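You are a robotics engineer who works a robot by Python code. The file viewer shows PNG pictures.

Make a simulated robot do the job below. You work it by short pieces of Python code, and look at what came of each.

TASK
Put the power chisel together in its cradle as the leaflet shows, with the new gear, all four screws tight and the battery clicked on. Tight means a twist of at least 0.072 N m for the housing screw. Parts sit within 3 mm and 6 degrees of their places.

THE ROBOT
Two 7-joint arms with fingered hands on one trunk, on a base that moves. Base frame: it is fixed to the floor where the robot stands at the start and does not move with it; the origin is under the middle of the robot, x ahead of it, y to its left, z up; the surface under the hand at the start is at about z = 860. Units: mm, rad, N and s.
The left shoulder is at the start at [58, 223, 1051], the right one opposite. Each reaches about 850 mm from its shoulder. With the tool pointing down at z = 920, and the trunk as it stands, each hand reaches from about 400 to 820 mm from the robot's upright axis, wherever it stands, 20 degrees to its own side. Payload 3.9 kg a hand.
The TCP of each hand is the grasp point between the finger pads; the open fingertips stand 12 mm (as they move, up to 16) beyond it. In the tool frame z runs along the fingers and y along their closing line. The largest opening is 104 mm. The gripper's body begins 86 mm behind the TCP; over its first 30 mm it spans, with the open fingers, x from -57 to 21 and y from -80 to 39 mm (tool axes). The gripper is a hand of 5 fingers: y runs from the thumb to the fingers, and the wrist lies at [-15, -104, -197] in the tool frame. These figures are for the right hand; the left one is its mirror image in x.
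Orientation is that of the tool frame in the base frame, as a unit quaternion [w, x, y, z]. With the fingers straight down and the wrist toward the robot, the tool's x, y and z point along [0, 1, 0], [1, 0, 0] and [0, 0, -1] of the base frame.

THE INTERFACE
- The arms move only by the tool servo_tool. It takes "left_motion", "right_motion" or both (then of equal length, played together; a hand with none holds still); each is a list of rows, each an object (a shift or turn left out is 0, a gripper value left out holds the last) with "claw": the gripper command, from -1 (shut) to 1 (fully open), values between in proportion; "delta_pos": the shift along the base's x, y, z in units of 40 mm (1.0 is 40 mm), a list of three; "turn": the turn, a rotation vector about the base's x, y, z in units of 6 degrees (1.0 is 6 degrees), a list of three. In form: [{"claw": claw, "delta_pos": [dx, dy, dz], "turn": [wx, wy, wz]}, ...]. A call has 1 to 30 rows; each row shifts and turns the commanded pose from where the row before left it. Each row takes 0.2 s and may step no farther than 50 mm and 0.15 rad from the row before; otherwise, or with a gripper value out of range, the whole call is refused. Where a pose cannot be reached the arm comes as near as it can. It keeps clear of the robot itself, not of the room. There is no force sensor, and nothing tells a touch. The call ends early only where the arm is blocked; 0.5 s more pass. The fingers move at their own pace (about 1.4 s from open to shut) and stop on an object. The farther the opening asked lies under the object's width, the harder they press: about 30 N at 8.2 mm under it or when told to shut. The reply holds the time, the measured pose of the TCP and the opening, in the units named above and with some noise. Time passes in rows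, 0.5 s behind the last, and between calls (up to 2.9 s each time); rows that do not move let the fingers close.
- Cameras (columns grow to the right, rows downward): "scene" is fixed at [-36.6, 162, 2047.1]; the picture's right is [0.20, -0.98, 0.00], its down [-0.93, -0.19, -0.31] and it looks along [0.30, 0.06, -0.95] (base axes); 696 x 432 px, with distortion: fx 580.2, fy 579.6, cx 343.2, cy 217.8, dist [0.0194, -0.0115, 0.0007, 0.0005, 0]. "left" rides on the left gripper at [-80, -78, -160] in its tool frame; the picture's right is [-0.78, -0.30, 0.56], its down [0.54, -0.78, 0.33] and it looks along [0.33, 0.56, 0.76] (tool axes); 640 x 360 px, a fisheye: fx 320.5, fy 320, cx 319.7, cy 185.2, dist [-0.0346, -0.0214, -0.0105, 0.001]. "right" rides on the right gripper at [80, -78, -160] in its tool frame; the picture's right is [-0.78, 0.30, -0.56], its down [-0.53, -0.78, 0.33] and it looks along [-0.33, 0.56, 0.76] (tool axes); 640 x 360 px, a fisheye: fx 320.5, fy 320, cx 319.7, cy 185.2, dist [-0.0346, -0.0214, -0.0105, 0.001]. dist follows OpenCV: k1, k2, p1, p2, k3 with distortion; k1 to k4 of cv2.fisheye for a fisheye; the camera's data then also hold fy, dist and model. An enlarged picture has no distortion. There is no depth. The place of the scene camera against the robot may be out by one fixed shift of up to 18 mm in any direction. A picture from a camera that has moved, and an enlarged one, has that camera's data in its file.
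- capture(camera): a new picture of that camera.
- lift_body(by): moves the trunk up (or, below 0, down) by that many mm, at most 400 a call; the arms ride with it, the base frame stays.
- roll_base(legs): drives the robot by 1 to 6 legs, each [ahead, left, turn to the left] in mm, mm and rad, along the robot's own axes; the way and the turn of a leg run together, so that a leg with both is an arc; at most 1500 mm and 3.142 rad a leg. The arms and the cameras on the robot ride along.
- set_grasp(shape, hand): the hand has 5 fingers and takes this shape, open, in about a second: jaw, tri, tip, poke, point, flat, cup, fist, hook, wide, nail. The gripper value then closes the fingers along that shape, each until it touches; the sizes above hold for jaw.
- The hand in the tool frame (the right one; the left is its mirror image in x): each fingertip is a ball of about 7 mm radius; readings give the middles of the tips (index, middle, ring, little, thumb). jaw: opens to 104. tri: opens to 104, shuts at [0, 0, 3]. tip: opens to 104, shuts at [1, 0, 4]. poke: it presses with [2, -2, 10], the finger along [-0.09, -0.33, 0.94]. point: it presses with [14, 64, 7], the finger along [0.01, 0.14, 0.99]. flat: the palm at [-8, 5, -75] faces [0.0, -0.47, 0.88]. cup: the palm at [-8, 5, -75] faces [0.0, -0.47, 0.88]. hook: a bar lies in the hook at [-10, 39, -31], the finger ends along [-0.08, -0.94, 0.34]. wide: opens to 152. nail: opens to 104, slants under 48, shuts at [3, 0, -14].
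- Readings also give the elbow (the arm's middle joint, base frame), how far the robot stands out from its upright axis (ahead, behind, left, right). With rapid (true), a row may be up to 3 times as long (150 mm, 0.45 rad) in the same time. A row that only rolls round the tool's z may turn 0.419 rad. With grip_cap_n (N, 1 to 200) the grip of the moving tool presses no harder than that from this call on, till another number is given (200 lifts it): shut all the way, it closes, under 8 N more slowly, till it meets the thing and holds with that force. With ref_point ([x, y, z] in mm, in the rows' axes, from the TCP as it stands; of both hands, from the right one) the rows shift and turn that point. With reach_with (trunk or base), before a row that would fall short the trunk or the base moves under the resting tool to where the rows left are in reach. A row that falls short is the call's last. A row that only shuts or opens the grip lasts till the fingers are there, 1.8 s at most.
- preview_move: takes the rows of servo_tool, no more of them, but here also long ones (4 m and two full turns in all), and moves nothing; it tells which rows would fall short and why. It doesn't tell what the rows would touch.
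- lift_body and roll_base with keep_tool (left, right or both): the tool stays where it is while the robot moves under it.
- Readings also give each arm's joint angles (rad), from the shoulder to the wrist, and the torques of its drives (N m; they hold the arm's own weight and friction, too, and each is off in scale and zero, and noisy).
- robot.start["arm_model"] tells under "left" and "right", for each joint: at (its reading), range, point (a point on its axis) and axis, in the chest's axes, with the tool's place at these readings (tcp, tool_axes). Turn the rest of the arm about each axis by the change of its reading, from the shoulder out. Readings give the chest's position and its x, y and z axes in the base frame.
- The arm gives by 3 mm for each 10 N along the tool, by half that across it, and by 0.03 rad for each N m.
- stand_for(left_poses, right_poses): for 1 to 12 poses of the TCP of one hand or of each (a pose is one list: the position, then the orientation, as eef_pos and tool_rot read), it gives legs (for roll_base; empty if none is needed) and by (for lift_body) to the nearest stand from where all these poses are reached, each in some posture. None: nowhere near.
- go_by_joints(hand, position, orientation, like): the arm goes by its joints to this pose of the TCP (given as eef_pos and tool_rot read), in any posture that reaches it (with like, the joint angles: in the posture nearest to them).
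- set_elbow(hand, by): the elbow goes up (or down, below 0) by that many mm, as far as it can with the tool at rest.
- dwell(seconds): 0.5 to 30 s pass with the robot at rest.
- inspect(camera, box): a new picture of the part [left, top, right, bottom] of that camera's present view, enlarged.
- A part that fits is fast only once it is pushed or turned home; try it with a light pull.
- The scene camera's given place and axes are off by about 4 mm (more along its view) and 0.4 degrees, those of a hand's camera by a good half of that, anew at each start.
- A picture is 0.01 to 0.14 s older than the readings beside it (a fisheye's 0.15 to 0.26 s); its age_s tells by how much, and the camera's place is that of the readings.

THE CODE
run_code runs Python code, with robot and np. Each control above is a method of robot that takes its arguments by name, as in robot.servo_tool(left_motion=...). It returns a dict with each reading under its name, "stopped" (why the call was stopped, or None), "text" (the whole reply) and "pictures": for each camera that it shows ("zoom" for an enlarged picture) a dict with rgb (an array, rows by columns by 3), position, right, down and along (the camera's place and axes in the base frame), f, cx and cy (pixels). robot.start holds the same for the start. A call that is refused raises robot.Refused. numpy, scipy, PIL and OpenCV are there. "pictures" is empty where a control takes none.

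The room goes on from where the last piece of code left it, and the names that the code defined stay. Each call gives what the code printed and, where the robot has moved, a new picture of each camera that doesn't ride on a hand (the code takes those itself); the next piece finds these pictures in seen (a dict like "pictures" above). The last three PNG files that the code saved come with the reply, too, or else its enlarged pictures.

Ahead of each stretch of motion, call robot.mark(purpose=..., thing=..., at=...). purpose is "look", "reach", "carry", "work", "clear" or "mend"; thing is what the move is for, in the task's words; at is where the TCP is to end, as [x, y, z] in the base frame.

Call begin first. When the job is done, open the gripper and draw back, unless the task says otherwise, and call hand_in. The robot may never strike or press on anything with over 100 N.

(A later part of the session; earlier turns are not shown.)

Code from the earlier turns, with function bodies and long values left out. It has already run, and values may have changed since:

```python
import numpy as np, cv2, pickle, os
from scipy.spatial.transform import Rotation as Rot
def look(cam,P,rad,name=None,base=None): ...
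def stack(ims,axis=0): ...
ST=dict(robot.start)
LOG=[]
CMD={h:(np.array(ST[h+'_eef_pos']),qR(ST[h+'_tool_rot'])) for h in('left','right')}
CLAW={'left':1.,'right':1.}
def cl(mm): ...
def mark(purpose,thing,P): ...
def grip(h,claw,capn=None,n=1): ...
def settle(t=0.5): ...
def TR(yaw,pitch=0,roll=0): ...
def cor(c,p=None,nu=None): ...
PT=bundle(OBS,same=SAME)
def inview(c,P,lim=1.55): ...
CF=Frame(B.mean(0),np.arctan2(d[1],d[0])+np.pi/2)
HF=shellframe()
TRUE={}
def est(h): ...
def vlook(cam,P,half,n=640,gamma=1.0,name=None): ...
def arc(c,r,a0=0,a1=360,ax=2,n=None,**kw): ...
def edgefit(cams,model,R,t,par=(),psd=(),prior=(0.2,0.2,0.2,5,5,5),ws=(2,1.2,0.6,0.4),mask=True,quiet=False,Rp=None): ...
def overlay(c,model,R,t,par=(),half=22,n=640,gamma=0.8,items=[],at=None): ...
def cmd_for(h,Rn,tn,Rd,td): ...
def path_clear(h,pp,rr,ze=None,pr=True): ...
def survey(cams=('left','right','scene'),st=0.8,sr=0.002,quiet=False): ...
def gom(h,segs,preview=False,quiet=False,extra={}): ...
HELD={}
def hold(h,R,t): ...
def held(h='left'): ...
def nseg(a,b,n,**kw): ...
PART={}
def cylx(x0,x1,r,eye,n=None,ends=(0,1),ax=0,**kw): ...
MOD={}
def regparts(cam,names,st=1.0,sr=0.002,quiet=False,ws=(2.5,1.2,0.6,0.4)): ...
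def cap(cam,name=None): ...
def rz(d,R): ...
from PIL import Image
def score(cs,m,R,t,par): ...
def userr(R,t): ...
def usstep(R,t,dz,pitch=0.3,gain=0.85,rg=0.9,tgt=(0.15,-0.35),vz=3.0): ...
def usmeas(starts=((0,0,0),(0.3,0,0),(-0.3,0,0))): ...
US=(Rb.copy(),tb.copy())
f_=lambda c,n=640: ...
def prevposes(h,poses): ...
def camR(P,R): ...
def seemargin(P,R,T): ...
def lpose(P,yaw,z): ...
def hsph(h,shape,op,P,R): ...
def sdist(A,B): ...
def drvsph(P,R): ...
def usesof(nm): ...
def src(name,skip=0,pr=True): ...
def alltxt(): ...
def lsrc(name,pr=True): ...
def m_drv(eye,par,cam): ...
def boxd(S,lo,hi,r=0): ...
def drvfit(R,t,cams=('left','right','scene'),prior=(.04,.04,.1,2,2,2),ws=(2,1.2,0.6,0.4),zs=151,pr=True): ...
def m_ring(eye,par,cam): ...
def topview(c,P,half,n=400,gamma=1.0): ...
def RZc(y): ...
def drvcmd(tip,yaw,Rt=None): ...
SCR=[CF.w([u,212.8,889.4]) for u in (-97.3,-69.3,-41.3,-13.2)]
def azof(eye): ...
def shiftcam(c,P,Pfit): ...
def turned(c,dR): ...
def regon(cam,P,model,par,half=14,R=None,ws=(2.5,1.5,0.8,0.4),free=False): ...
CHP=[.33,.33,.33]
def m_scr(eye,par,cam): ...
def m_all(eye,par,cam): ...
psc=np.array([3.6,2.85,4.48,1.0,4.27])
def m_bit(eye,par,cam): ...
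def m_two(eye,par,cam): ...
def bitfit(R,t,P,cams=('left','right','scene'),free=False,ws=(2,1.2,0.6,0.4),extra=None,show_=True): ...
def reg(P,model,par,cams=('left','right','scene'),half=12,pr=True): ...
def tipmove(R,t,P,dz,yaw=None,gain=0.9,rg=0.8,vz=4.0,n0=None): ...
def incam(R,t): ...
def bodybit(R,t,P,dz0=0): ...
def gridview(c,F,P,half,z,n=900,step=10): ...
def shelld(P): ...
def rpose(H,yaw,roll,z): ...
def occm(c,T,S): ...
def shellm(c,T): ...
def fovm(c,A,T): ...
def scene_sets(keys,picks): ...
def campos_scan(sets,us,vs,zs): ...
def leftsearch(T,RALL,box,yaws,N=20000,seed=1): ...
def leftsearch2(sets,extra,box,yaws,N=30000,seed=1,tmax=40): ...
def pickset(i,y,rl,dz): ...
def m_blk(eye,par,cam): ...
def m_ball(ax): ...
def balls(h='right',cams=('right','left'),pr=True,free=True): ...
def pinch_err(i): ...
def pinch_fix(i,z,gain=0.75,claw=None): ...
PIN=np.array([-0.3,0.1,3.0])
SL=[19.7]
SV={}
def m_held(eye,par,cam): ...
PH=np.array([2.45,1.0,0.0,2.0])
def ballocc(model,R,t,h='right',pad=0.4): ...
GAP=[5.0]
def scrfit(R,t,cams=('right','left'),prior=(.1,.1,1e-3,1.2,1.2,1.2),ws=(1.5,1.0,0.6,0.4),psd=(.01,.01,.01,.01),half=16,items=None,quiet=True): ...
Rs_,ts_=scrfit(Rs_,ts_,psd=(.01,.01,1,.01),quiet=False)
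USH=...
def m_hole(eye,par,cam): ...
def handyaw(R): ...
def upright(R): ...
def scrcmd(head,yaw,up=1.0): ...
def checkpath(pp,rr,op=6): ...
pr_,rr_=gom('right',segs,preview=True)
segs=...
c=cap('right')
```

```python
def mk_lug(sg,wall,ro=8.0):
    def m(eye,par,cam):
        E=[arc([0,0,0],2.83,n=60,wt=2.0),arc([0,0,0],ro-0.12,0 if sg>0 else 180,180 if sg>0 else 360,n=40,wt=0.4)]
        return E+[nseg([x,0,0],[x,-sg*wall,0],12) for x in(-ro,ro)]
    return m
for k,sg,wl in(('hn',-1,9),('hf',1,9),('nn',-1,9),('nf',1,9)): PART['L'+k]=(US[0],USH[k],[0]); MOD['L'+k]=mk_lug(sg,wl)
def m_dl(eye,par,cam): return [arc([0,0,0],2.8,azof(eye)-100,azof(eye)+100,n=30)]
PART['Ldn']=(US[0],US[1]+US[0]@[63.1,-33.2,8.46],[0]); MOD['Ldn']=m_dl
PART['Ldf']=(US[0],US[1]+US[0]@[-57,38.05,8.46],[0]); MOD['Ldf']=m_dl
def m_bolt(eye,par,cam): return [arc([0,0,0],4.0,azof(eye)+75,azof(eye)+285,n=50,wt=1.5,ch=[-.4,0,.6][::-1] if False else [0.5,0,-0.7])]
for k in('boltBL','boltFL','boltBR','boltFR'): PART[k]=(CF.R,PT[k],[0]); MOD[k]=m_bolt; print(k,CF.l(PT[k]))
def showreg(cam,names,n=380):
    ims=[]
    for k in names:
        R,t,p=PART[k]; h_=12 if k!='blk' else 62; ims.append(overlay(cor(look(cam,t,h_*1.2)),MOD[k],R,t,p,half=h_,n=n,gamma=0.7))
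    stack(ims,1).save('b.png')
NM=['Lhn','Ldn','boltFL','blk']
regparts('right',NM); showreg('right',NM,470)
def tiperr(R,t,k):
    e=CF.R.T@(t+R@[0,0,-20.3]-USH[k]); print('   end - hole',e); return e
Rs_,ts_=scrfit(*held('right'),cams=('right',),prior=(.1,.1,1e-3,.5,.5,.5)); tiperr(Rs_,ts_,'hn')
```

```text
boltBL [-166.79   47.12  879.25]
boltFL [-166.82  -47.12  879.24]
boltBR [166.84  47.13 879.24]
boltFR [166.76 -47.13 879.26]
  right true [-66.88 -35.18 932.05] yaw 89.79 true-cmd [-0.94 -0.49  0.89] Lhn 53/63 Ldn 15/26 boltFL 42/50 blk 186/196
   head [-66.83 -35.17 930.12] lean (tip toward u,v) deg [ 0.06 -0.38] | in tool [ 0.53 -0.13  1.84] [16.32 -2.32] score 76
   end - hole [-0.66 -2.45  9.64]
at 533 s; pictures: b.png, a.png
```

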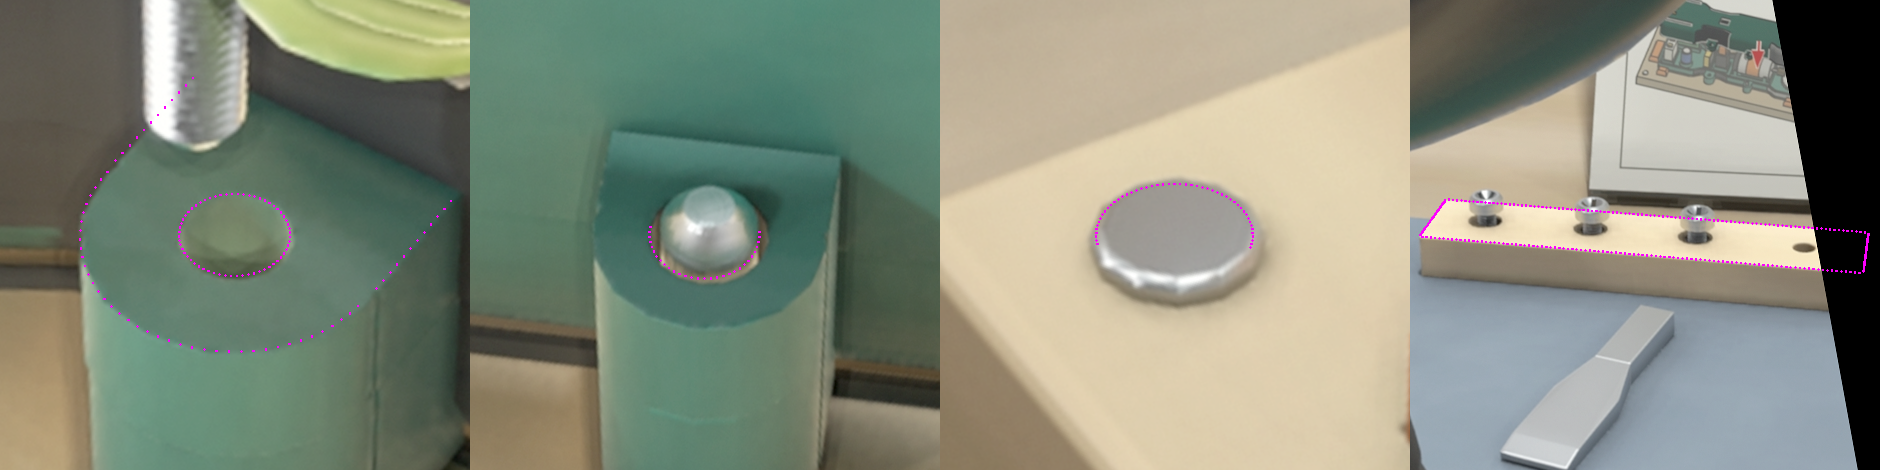

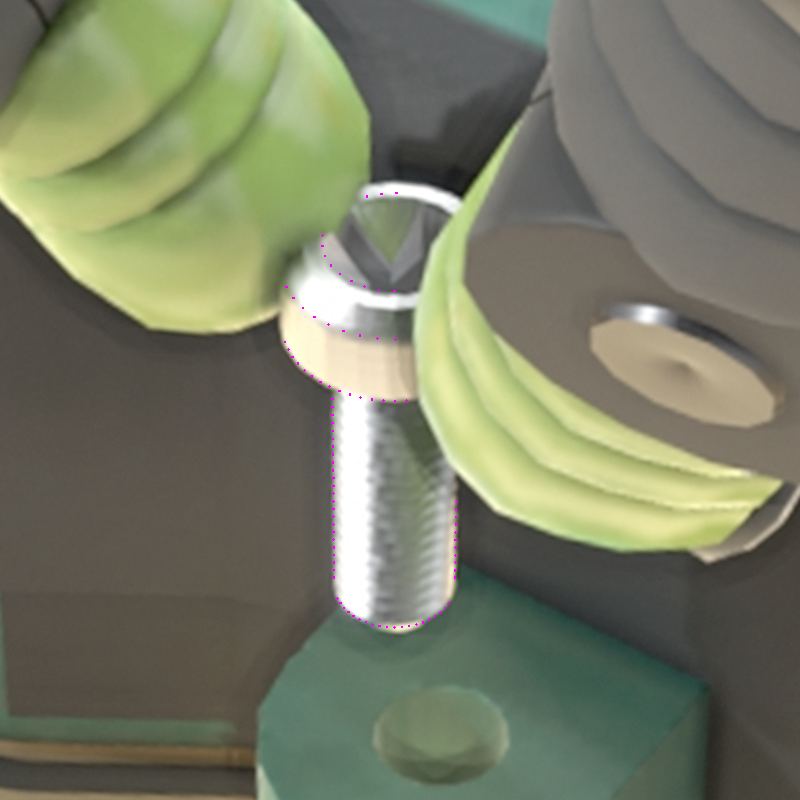

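```python
def smeas(k,names,cams=('right',)):
    settle(); regparts('right',names,quiet=True); R,t=held('right'); SV['depth']=99 if (t-USH[k])[2]>20.3 else (t-USH[k])[2]-0.5
    R,t=scrfit(R,t,cams=cams,prior=(.1,.1,1e-3,.4,.4,.4)); tiperr(R,t,k); hold('right',R,t); return R,t
def sstep(k,dz,names,gain=0.8,off=(0,0),vz=3.0,cams=('right',),up=0.0):
    R,t=held('right'); e=USH[k]+CF.R@[off[0],off[1],0]-(t+R@[0,0,-20.3]); h0=-e[2]; e[2]=0; Pq,Rq=CMD['right']
    if up:
        Ru=Rot.from_rotvec(up*np.cross(R[:,2],[0,0,1])).as_matrix()@R; tp=t+R@[0,0,-20.3]; Pq,Rq=cmd_for('right',R,t,Ru,tp-Ru@[0,0,-20.3])
    d1=max(0,min(dz,h0-1.5)*0.6); segs=[([(Pq+gain*e-[0,0,d1],Rq)],dict(n=1))]
    if dz!=d1: segs.append(([(Pq+gain*e-[0,0,dz],Rq)],dict(n=max(1,int(round(abs(dz-d1)/vz))),ease=False)))
    gom('right',segs,quiet=True); return smeas(k,names,cams)
hold('right',Rs_,ts_)
Rs_,ts_=sstep('hn',8.0,NM,gain=0.9)
```

```text
head [-65.57 -32.61 921.59] lean (tip toward u,v) deg [ 1.01 -0.88] | in tool [ 0.46 -0.22  1.87] [16.7  -3.19] score 30
   end - hole [ 0.93 -0.07  1.11]
at 534 s; pictures: scene, a.png
```

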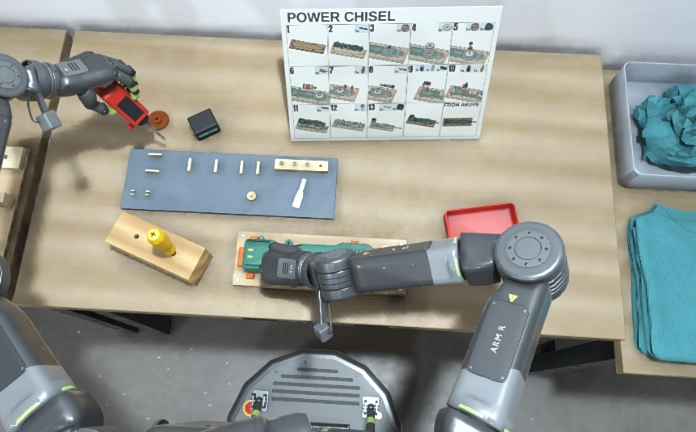

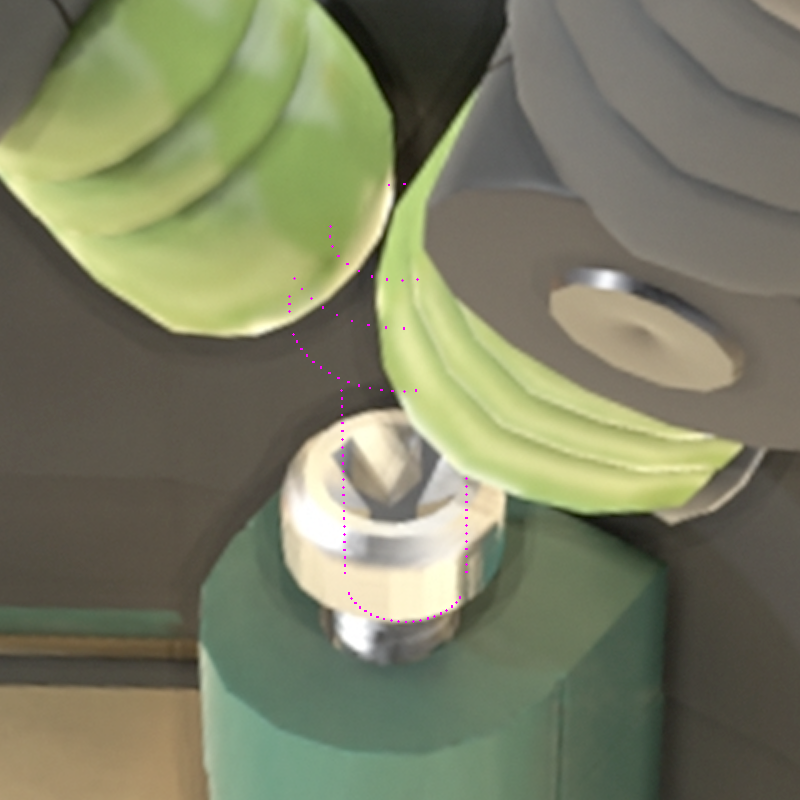

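```python
for L_ in LOG[-14:]: print(L_['time'],L_['right_opening'],L_['right_fingertips'][0],L_['right_fingertips'][4],np.round(CF.l(np.array(L_['right_eef_pos'])),1))
print(CLAW, cl(4.5)); lsrc('cl'); lsrc('segrows')
def m_sit(eye,par,cam):
    ro,ri,rh,z1,z2=psc; a_=azof(eye)
    return [arc([0,0,0],ri,n=40,wt=0.6,w=0.6),arc([0,0,-z2],rh,a_-75,a_+75,n=30),arc([0,0,-z1],rh,a_-70,a_+70,n=24,wt=0.6,w=0.5),arc([0,0,0],ro,a_+110,a_+250,n=16,wt=0.6,w=0.8)]+cylx(-z2-0.6,-z1+0.6,rh,eye,ax=2,ends=(),n=10)
def sitfit(k,cams=('right',),zs=(4,6,8,10,12),half=12,xy=.25):
    cs=[cor(look(c,USH[k]+[0,0,6],half*1.4)) for c in cams]; best=None
    for z in zs:
        R1,t1,_=edgefit(cs,m_sit,CF.R,USH[k]+[0,0,z],[0],psd=[1],prior=(.03,.03,1e-3,xy,xy,2),ws=(1.2,0.7,0.4),quiet=True); sc=score(cs,m_sit,R1,t1,[0])
        if best is None or sc>best[0]: best=(sc,R1,t1)
    sc,R1,t1=best; print('   head top - hole',CF.R.T@(t1-USH[k]),'score %.0f'%sc)
    stack([overlay(c,m_sit,R1,t1,[0],half=half,n=640,at=USH[k]+[0,0,5]) for c in cs],1).save('a.png'); return t1
t1=sitfit('hn')
```

```text
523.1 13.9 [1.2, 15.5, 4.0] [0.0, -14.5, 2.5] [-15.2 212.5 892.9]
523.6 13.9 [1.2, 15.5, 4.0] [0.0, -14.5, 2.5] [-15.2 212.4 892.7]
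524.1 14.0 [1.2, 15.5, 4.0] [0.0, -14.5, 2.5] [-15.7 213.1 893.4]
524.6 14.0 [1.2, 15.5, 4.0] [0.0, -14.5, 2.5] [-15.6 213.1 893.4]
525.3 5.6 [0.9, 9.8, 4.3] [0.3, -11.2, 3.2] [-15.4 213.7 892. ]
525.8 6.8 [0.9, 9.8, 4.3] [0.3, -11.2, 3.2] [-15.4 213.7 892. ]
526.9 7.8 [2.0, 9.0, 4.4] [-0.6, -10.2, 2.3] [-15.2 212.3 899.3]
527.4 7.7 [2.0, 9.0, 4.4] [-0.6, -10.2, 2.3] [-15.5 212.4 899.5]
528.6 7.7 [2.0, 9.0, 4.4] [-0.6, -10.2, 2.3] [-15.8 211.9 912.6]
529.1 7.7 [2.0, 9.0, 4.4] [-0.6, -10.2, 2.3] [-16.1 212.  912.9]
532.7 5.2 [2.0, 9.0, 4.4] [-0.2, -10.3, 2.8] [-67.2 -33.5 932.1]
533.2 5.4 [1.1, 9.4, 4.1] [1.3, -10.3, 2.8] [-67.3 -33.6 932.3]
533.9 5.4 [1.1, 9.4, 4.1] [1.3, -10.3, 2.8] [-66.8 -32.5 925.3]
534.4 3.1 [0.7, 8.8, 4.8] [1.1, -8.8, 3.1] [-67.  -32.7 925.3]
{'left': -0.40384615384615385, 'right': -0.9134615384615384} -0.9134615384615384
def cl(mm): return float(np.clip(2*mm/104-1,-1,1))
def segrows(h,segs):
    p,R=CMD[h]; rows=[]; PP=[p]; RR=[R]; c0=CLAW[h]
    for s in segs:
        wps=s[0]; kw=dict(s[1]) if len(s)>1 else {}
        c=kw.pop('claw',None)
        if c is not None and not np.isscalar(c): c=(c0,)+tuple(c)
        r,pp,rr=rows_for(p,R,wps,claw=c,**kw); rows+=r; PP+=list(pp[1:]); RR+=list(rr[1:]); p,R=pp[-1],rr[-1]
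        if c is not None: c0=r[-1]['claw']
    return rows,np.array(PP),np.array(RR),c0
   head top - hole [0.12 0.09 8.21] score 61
at 534 s; pictures: a.png
```

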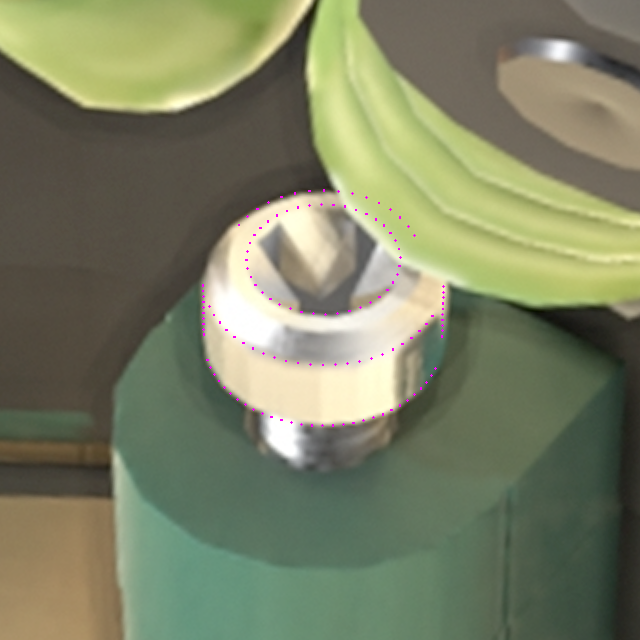

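```python
SIT={'hn':t1}
OFFB=CF.R@np.array([-0.1,0.6,-1.0]); DRB=np.eye(3)
def blockpose(i,z,roll,yaw=2):
    R=TR(yaw-0.2,-1.5,roll); return np.r_[SCR[i][:2],z]-R@PIN-OFFB,R
def viapose(uvz,yaw,roll):
    R=TR(yaw,-1.5,roll); return CF.w(uvz)-R@PIN,R
Pq,Rq=CMD['right']
segs=[([(Pq+CF.R@[0,-1.5,22],Rq),viapose([-62,-5,962],78,-16),viapose([-50,100,955],38,-16),viapose([-42,200,925],6,-16),blockpose(2,905,-16),blockpose(2,891,-16)],dict(vmax=26,claw=cl(15)))]
pr_,rr_=gom('right',segs,preview=True); path_clear('right',pr_,rr_); checkpath(pr_,rr_,15); print(np.array([CF.l(p+r@PIN) for p,r in zip(pr_,rr_)]).round(0)[-6:])
```

```text
16 rows: every row is in reach
clr [148. 148. 148. 150. 155. 163. 173. 185. 181. 162. 145. 124. 100.  77.  55.  41.  37.] 
margin [0.47 0.45 0.42 0.45 0.48 0.51 0.56 0.61 0.68 0.7  0.65 0.6  0.54 0.48 0.41 0.36 0.36] 
elbow z [1232. 1243. 1250. 1251. 1244. 1238. 1233. 1229. 1225. 1221. 1217. 1212. 1206. 1199. 1189. 1179. 1174.] 
q end [ 1.33 -0.04 -1.77  0.98  0.71 -1.23  1.19]
shell [  0.   7.  11.   9.   9.  18.  27.  38.  49.  63.  80.  99. 117. 131. 134. 127. 120.]
[[-46. 145. 947.]
 [-44. 168. 941.]
 [-43. 188. 932.]
 [-41. 206. 919.]
 [-41. 212. 901.]
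 [-41. 212. 892.]]
at 534 s; pictures: scene
```

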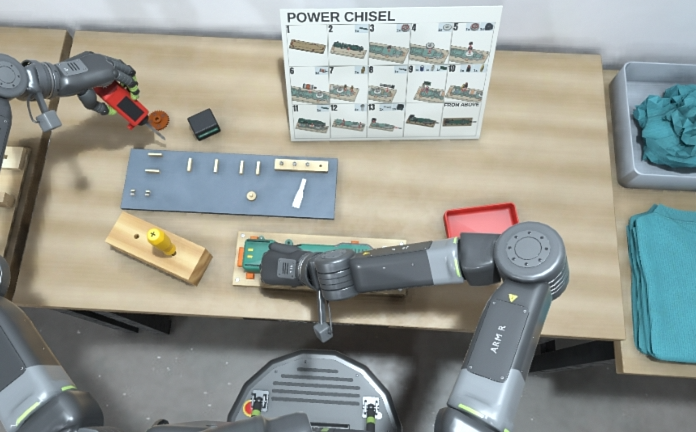

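```python
mark('reach','screw',segs[0][0][-1][0])
gom('right',segs,quiet=True); settle(); TRUE['right']=(OFFB.copy(),np.eye(3))
regparts('right',['blk']); pinch_err(2)
Image.fromarray(vlook('right',SCR[2],26,gamma=0.75)['rgb']).save('a.png')
```

```text
right true [-41.56 212.48 893.31] yaw 1.85 true-cmd [ 0.46  0.32 -1.48] blk 182/198
   pinch - screw [ 0.57 -0.28] z 890.52 tool xy [-0.54 -0.3 ] [-0.8, 14.3, 3.8] [1.1, -15.2, 3.2] 12.3
at 539 s; pictures: scene, a.png
```

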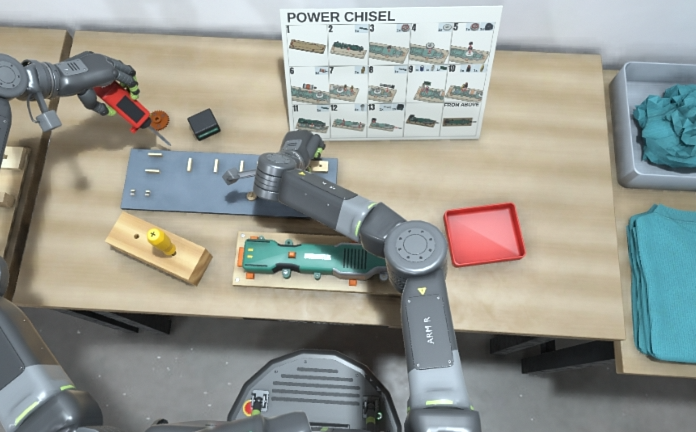

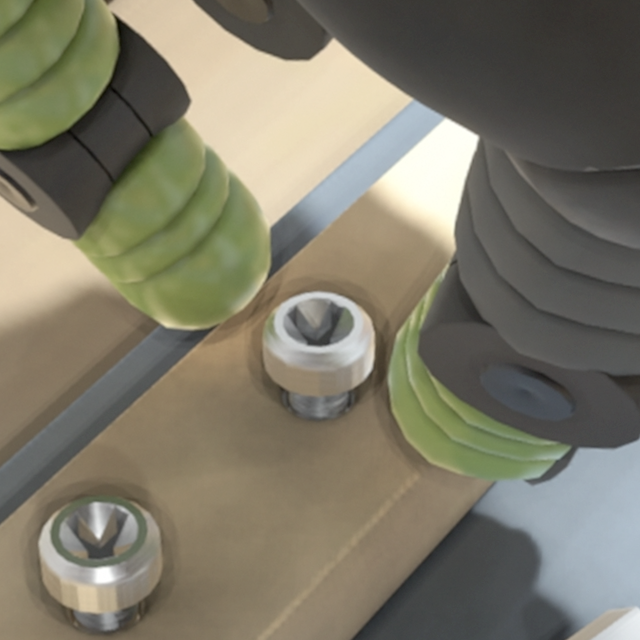

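```python
PIN=np.array([0.1,0.1,3.0])
pinch_fix(2,887.0,gain=0.7)
regparts('left',['blk'],quiet=True); B_=balls(free=False); print(CF.l((B_[0]+B_[1])/2)-CF.l(SCR[2]))
```

```text
pinch - screw [-0.46  0.2 ] z 887.13 tool xy [0.44 0.21] [-0.8, 14.3, 3.8] [0.1, -15.8, 2.2] 12.3
   ball [-41.14 227.92 886.86] r 7.00 tool [-0.51 14.83  3.82] read [-0.8 14.3  3.8]
   ball [-40.88 197.12 888.03] r 7.80 tool [ -0.34 -15.93   1.78] read [  0.1 -15.8   2.2]
[ 0.   -0.45 -1.95]
at 540 s; pictures: scene, a.png
```

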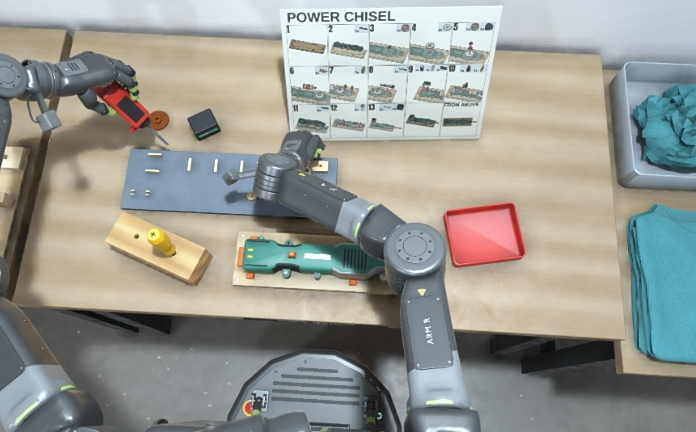

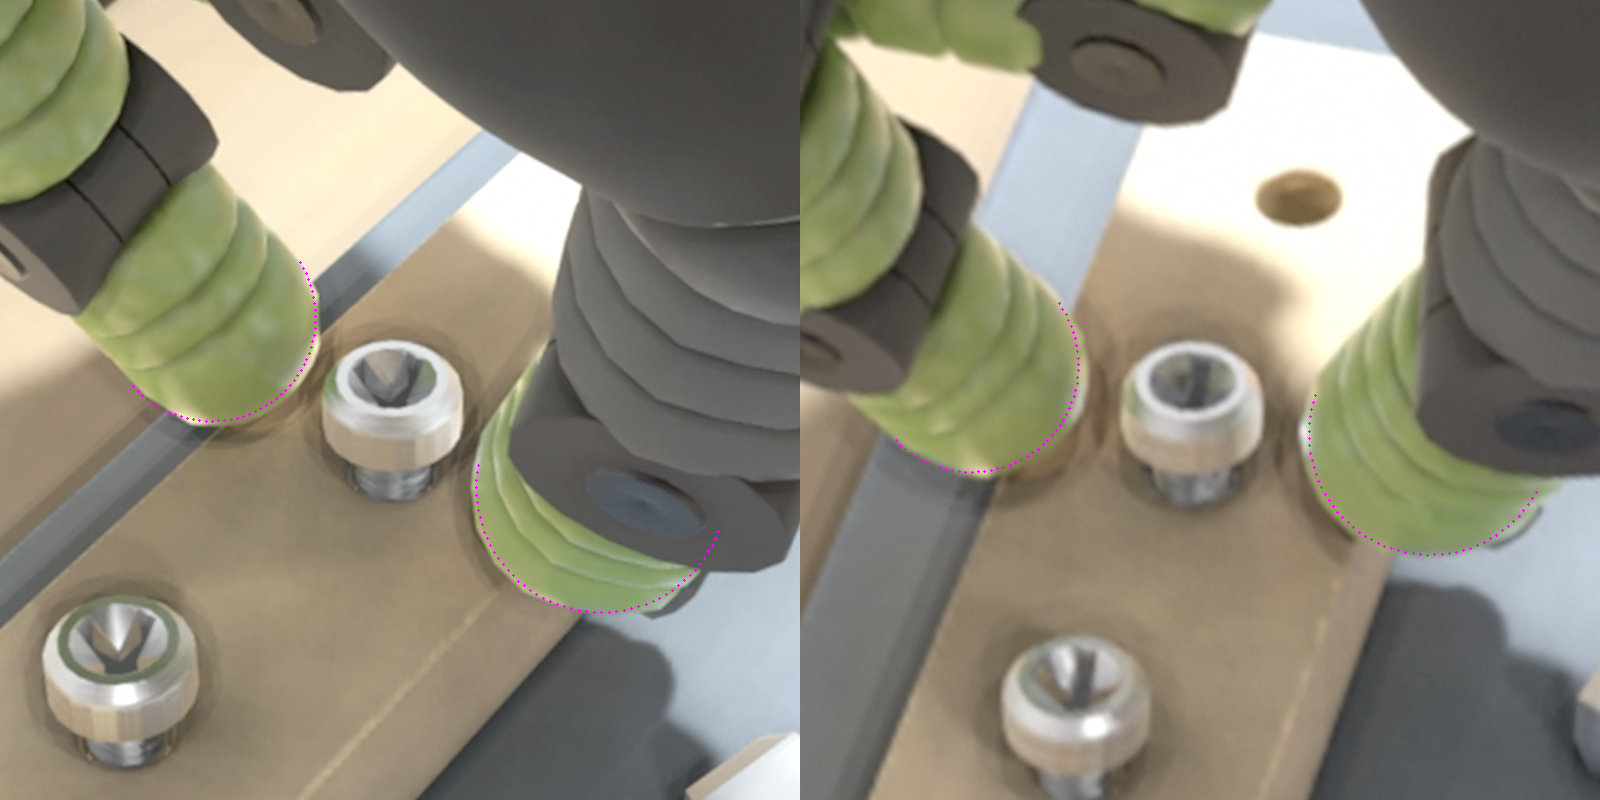

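```python
grip('right',cl(7.3),40); settle()
regparts('right',['blk'],quiet=True); regparts('left',['blk'],quiet=True); pinch_err(2); B_=balls(free=False); print(CF.l((B_[0]+B_[1])/2)-CF.l(SCR[2]),np.linalg.norm(B_[0]-B_[1])-14.8)
```

```text
right t 540.7 uvz [-43.83 212.56 892.1 ] yaw 1.82 err [-1.68  0.19  0.71] [-0.04 -0.2   0.02] open 10.4 tip stopped None
   q [ 1.29 -0.04 -1.69  0.98  0.64 -1.26  1.16] tau [15.42 -1.43  5.16  0.42 -0.52 -0.08  0.11] elbow [ 169.  -60. 1164.]
   tips [[1.2, 9.7, 4.0], [-8.8, -3.0, -51.8], [-24.2, -6.8, -60.3], [-34.6, -6.7, -67.1], [0.6, -10.8, 1.8]]
   pinch - screw [-0.4   0.69] z 887.77 tool xy [0.36 0.71] [1.3, 9.4, 2.6] [0.6, -10.8, 1.8] 10.7
   ball [-42.55 223.89 889.11] r 7.00 tool [ 0.57 10.39  1.73] read [1.3 9.4 2.6]
   ball [-41.02 202.41 889.99] r 7.80 tool [ -0.62 -11.11   0.61] read [  0.6 -10.8   1.8]
[-0.77  0.18  0.15] 6.75893734839703
at 541 s; pictures: scene, a.png
```

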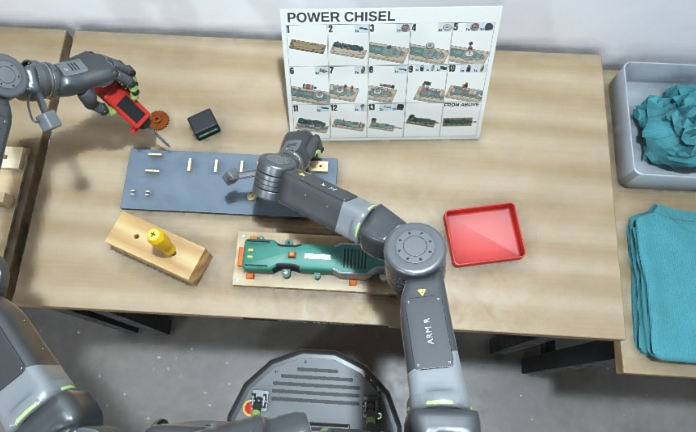

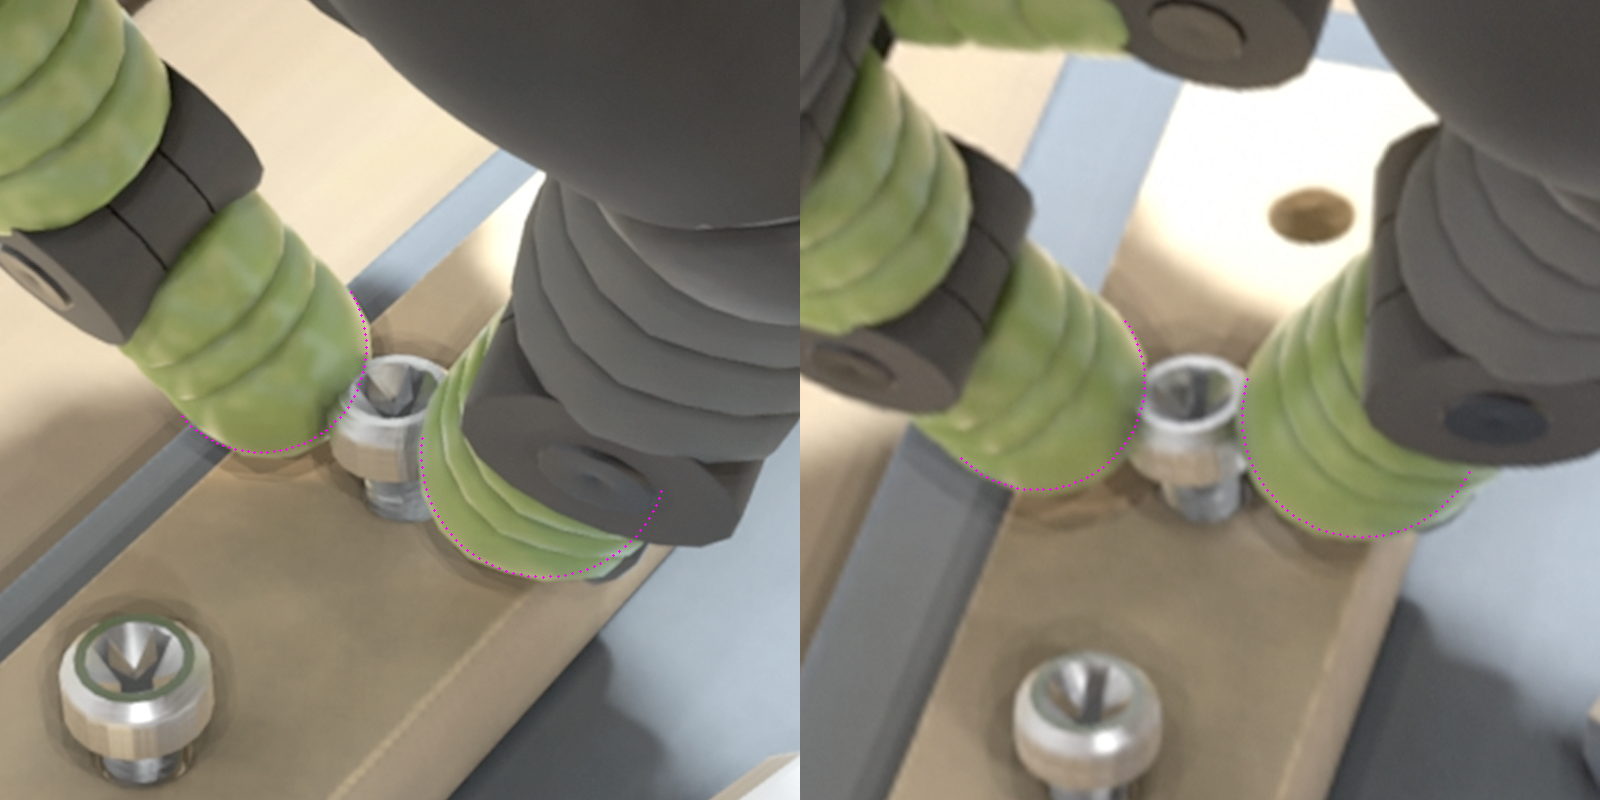

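```python
mark('carry','screw',CMD['right'][0]+[0,0,25])
Pq,Rq=CMD['right']; GAP[0]=6.0
gom('right',[([(Pq+CF.R@[0.2,-0.2,7.5],Rq)],dict(n=3))],quiet=True); settle()
regparts('right',['blk'],quiet=True); regparts('left',['blk'],quiet=True); pinch_err(2)
SV['depth']=14; Rs_,ts_=scrfit(CF.R.copy(),SCR[2]+[0,0,6]); hold('right',Rs_,ts_)
```

```text
pinch - screw [1.   1.03] z 895.21 tool xy [-0.98  1.  ] [1.2, 9.6, 3.0] [0.5, -10.7, 2.7] 8.6
   head [-39.52 214.86 895.45] lean (tip toward u,v) deg [-1.3  -4.14] | in tool [-0.46  0.95  2.93] [17.38 -5.45] score 123
at 543 s; pictures: scene, a.png
```

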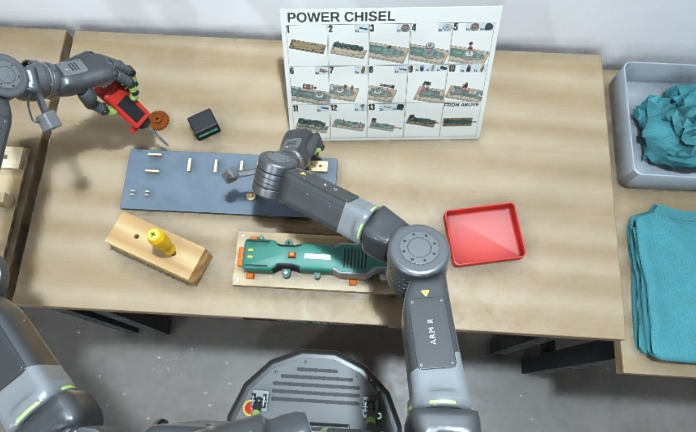

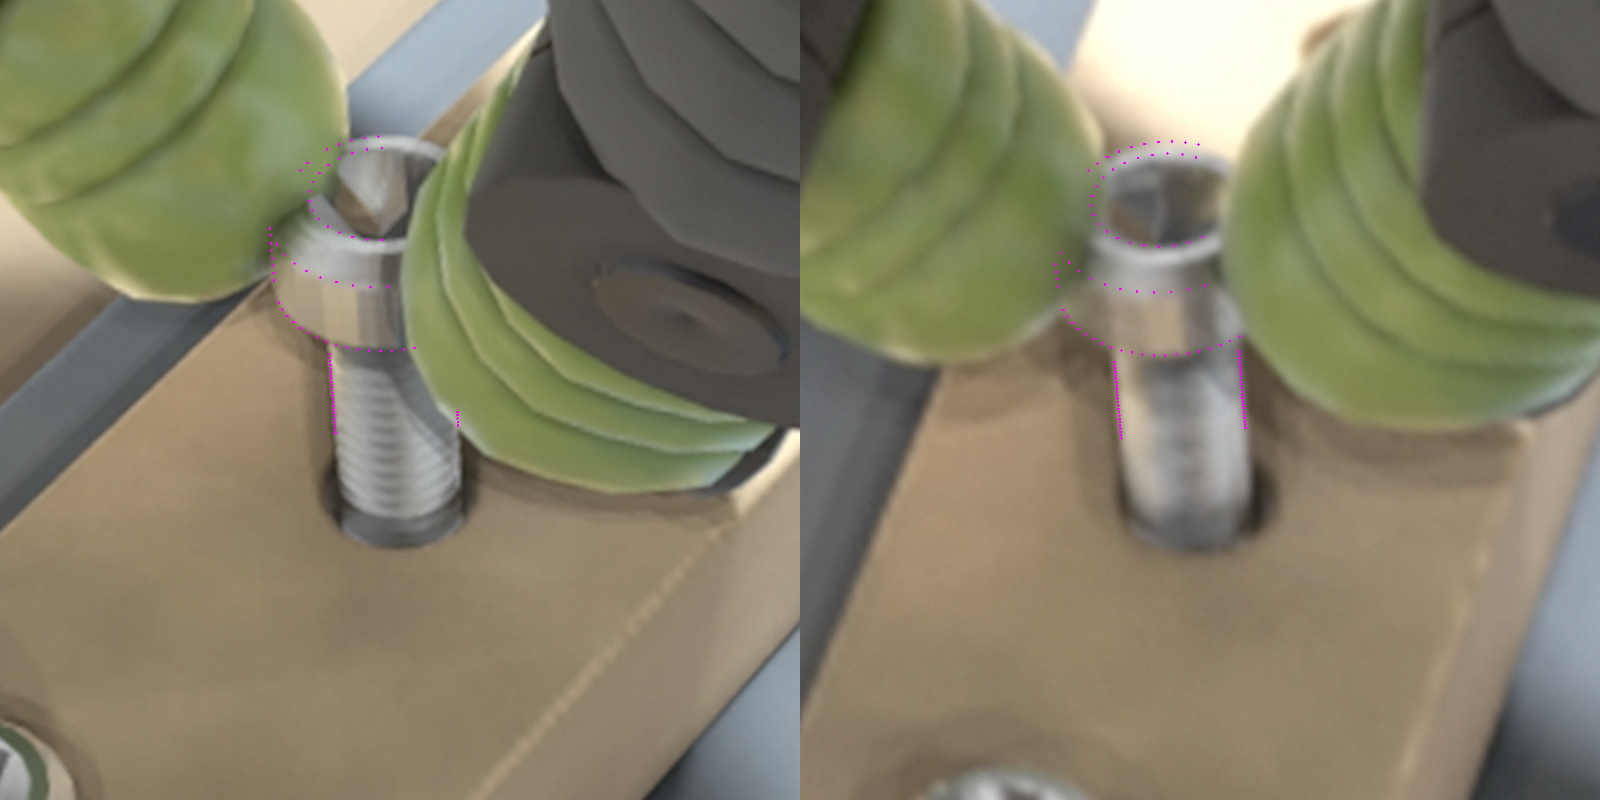

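```python
c=cor(cap('right')); rv=ts_-c['position']; rv/=np.linalg.norm(rv); t0_=ts_+rv*(896.8-ts_[2])/rv[2]
Rs_,ts_=scrfit(Rs_,t0_,cams=('right',),prior=(.1,.1,1e-3,.3,.3,.3)); hold('right',Rs_,ts_); print(CF.l(ts_+Rs_@[0,0,-16]))
Pq,Rq=CMD['right']
gom('right',[([(Pq+CF.R@[-0.5,-0.6,13],Rq)],dict(n=4))],quiet=True); settle()
regparts('right',['blk'],quiet=True); pinch_err(2)
SV['depth']=99; Rs_,ts_=scrfit(*held('right'),cams=('right',),prior=(.1,.1,1e-3,.3,.3,.3)); hold('right',Rs_,ts_)
```

```text
head [-40.6  213.99 896.87] lean (tip toward u,v) deg [-2.36 -4.58] | in tool [0.2  0.15 1.24] [18.38 -5.85] score 50
[-41.26 212.71 880.93]
   pinch - screw [ 0.37 -0.1 ] z 907.95 tool xy [-0.35 -0.11] [0.3, 9.6, 4.3] [-0.2, -9.9, 2.2] 8.2
   head [-40.85 212.57 909.72] lean (tip toward u,v) deg [ 1.28 -8.25] | in tool [-0.19 -0.16  1.23] [14.84 -9.69] score 71
at 545 s; pictures: scene, a.png
```

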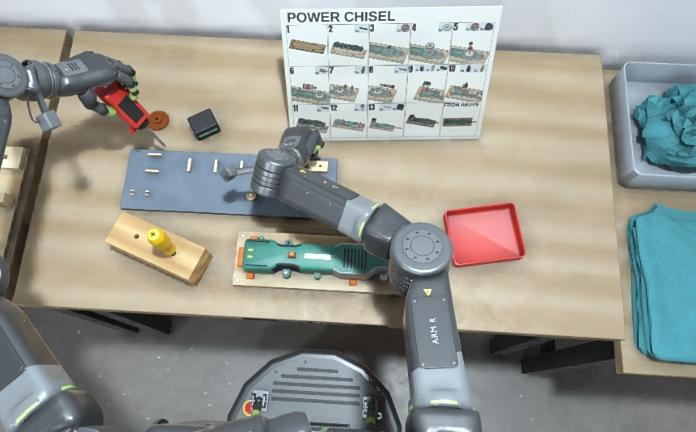

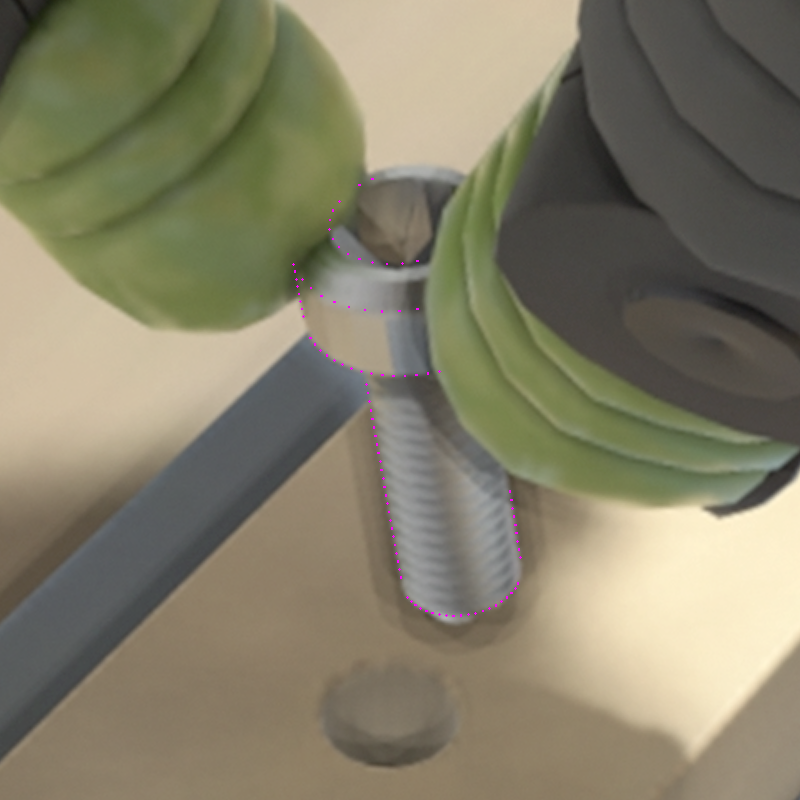

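```python
settle(); regparts('right',['blk'],quiet=True)
Rs_,ts_=scrfit(*held('right'),cams=('right',),prior=(.1,.1,1e-3,.3,.3,.3)); hold('right',Rs_,ts_); print(ST['right_fingertips'],ST['time'])
```

```text
head [-40.7  212.53 909.74] lean (tip toward u,v) deg [ 1.02 -5.75] | in tool [-0.32 -0.18  1.21] [15.11 -7.22] score 70
[[1.6, 9.7, 4.0], [-9.6, -3.6, -53.6], [-25.0, -7.0, -60.9], [-36.3, -6.5, -67.3], [-1.3, -10.4, 1.6]] 545.4
at 545 s; pictures: scene, a.png
```

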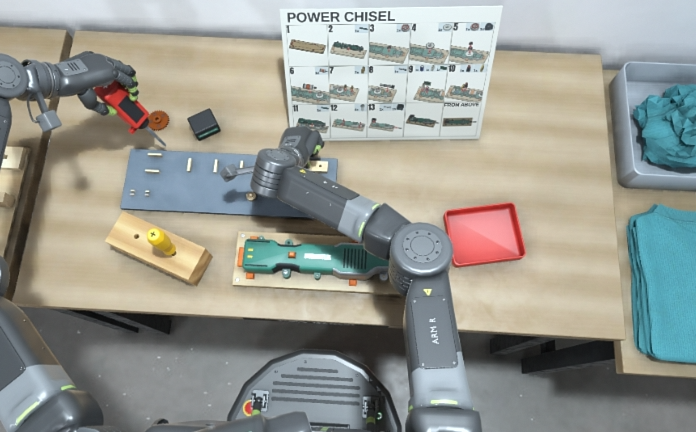

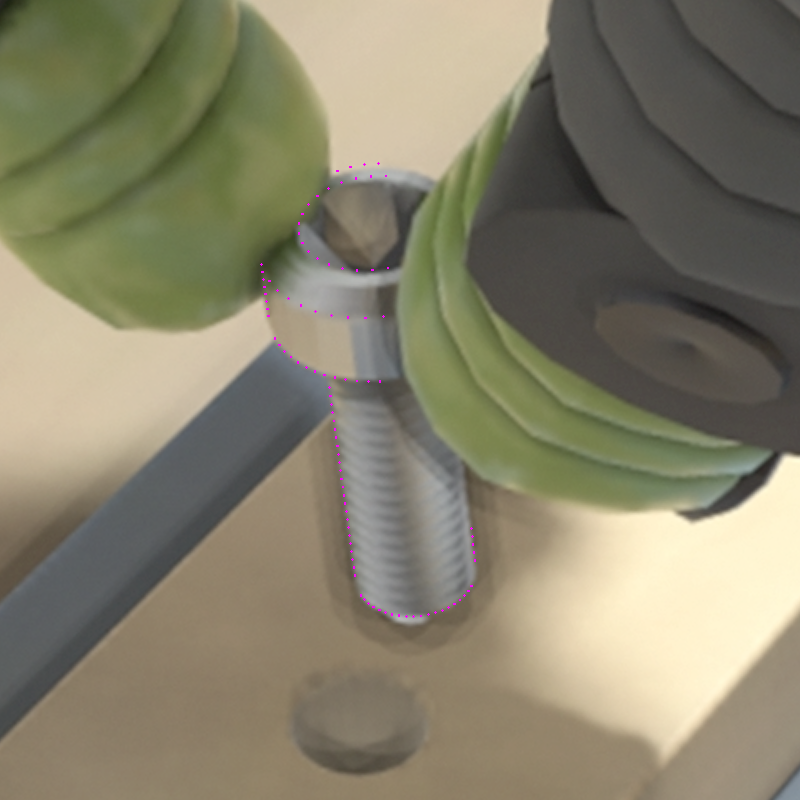

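```python
segs=[([scrcmd(CF.w([-25,188,935]),10,0.3),scrcmd(CF.w([40,105,965]),42,0.6),scrcmd(CF.w([115,-2,968]),80,0.9),scrcmd(USH['nn']+CF.R@[0,-2,46],91,0.9),scrcmd(USH['nn']+CF.R@[0,0,25.0],93,0.9)],dict(vmax=28))]
pr_,rr_=gom('right',segs,preview=True); path_clear('right',pr_,rr_); checkpath(pr_,rr_)
```

```text
16 rows: every row is in reach
clr [ 46.  58.  84. 104. 125. 145. 164. 183. 203. 222. 243. 263. 282. 301. 315. 311. 306.] 
margin [0.38 0.44 0.56 0.66 0.76 0.74 0.64 0.55 0.48 0.43 0.38 0.35 0.33 0.32 0.33 0.38 0.41] 
elbow z [1160. 1164. 1171. 1176. 1182. 1188. 1193. 1199. 1205. 1213. 1222. 1234. 1246. 1257. 1256. 1248. 1244.] 
q end [ 1.56  1.11 -2.09  2.11  1.77 -0.38 -1.02]
shell [132. 131. 130. 123. 108.  93.  79.  66.  52.  39.  27.  23.  23.  22.  14.   8.   3.]
at 545 s; pictures: scene
```

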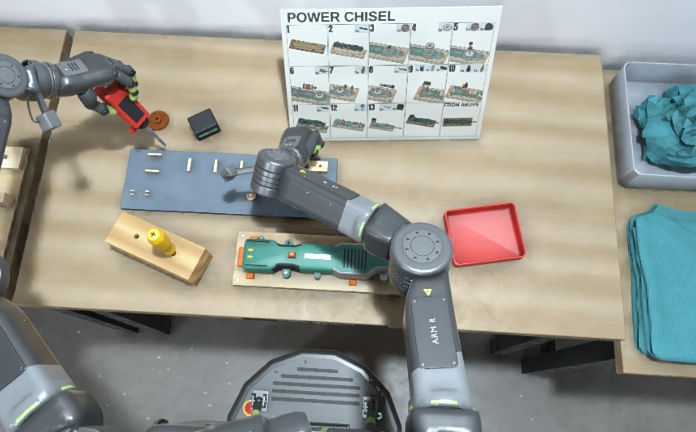

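```python
mark('carry','screw',segs[0][0][-1][0])
gom('right',segs,quiet=True); settle()
base=cap('right'); print([k for k in('Lnn','Ldn','Lhn','boltFR','boltFL','blk','boltBR') if inview(cor(base),PART[k][1],1.9)],ST['right_fingertips'])
NM=['Lnn','Ldn','boltFR','boltFL']
regparts('right',NM); showreg('right',NM,470)
SV['depth']=99; Rs_,ts_=scrfit(*held('right'),cams=('right',),prior=(.1,.1,1e-3,.4,.4,.4)); tiperr(Rs_,ts_,'nn'); hold('right',Rs_,ts_)
f_(base,540).save('c.png')
```

```text
['Lnn', 'Ldn', 'Lhn', 'boltFR', 'boltFL', 'blk', 'boltBR'] [[0.8, 10.3, 3.5], [-8.0, -4.0, -48.0], [-24.4, -7.3, -55.4], [-36.1, -8.4, -62.1], [-0.3, -11.7, 2.5]]
  right true [130.26 -30.69 927.36] yaw 92.83 true-cmd [ 0.16 -0.91  0.19] Lnn 120/123 Ldn 30/30 boltFR 46/50 boltFL 6/12
   head [130.34 -30.11 926.19] lean (tip toward u,v) deg [ 5.3  -0.35] | in tool [-0.26 -0.24  1.26] [ 15.08 -11.93] score 10
   end - hole [ 0.99 -2.18  5.98]
at 550 s; pictures: scene, b.png, a.png, c.png
```

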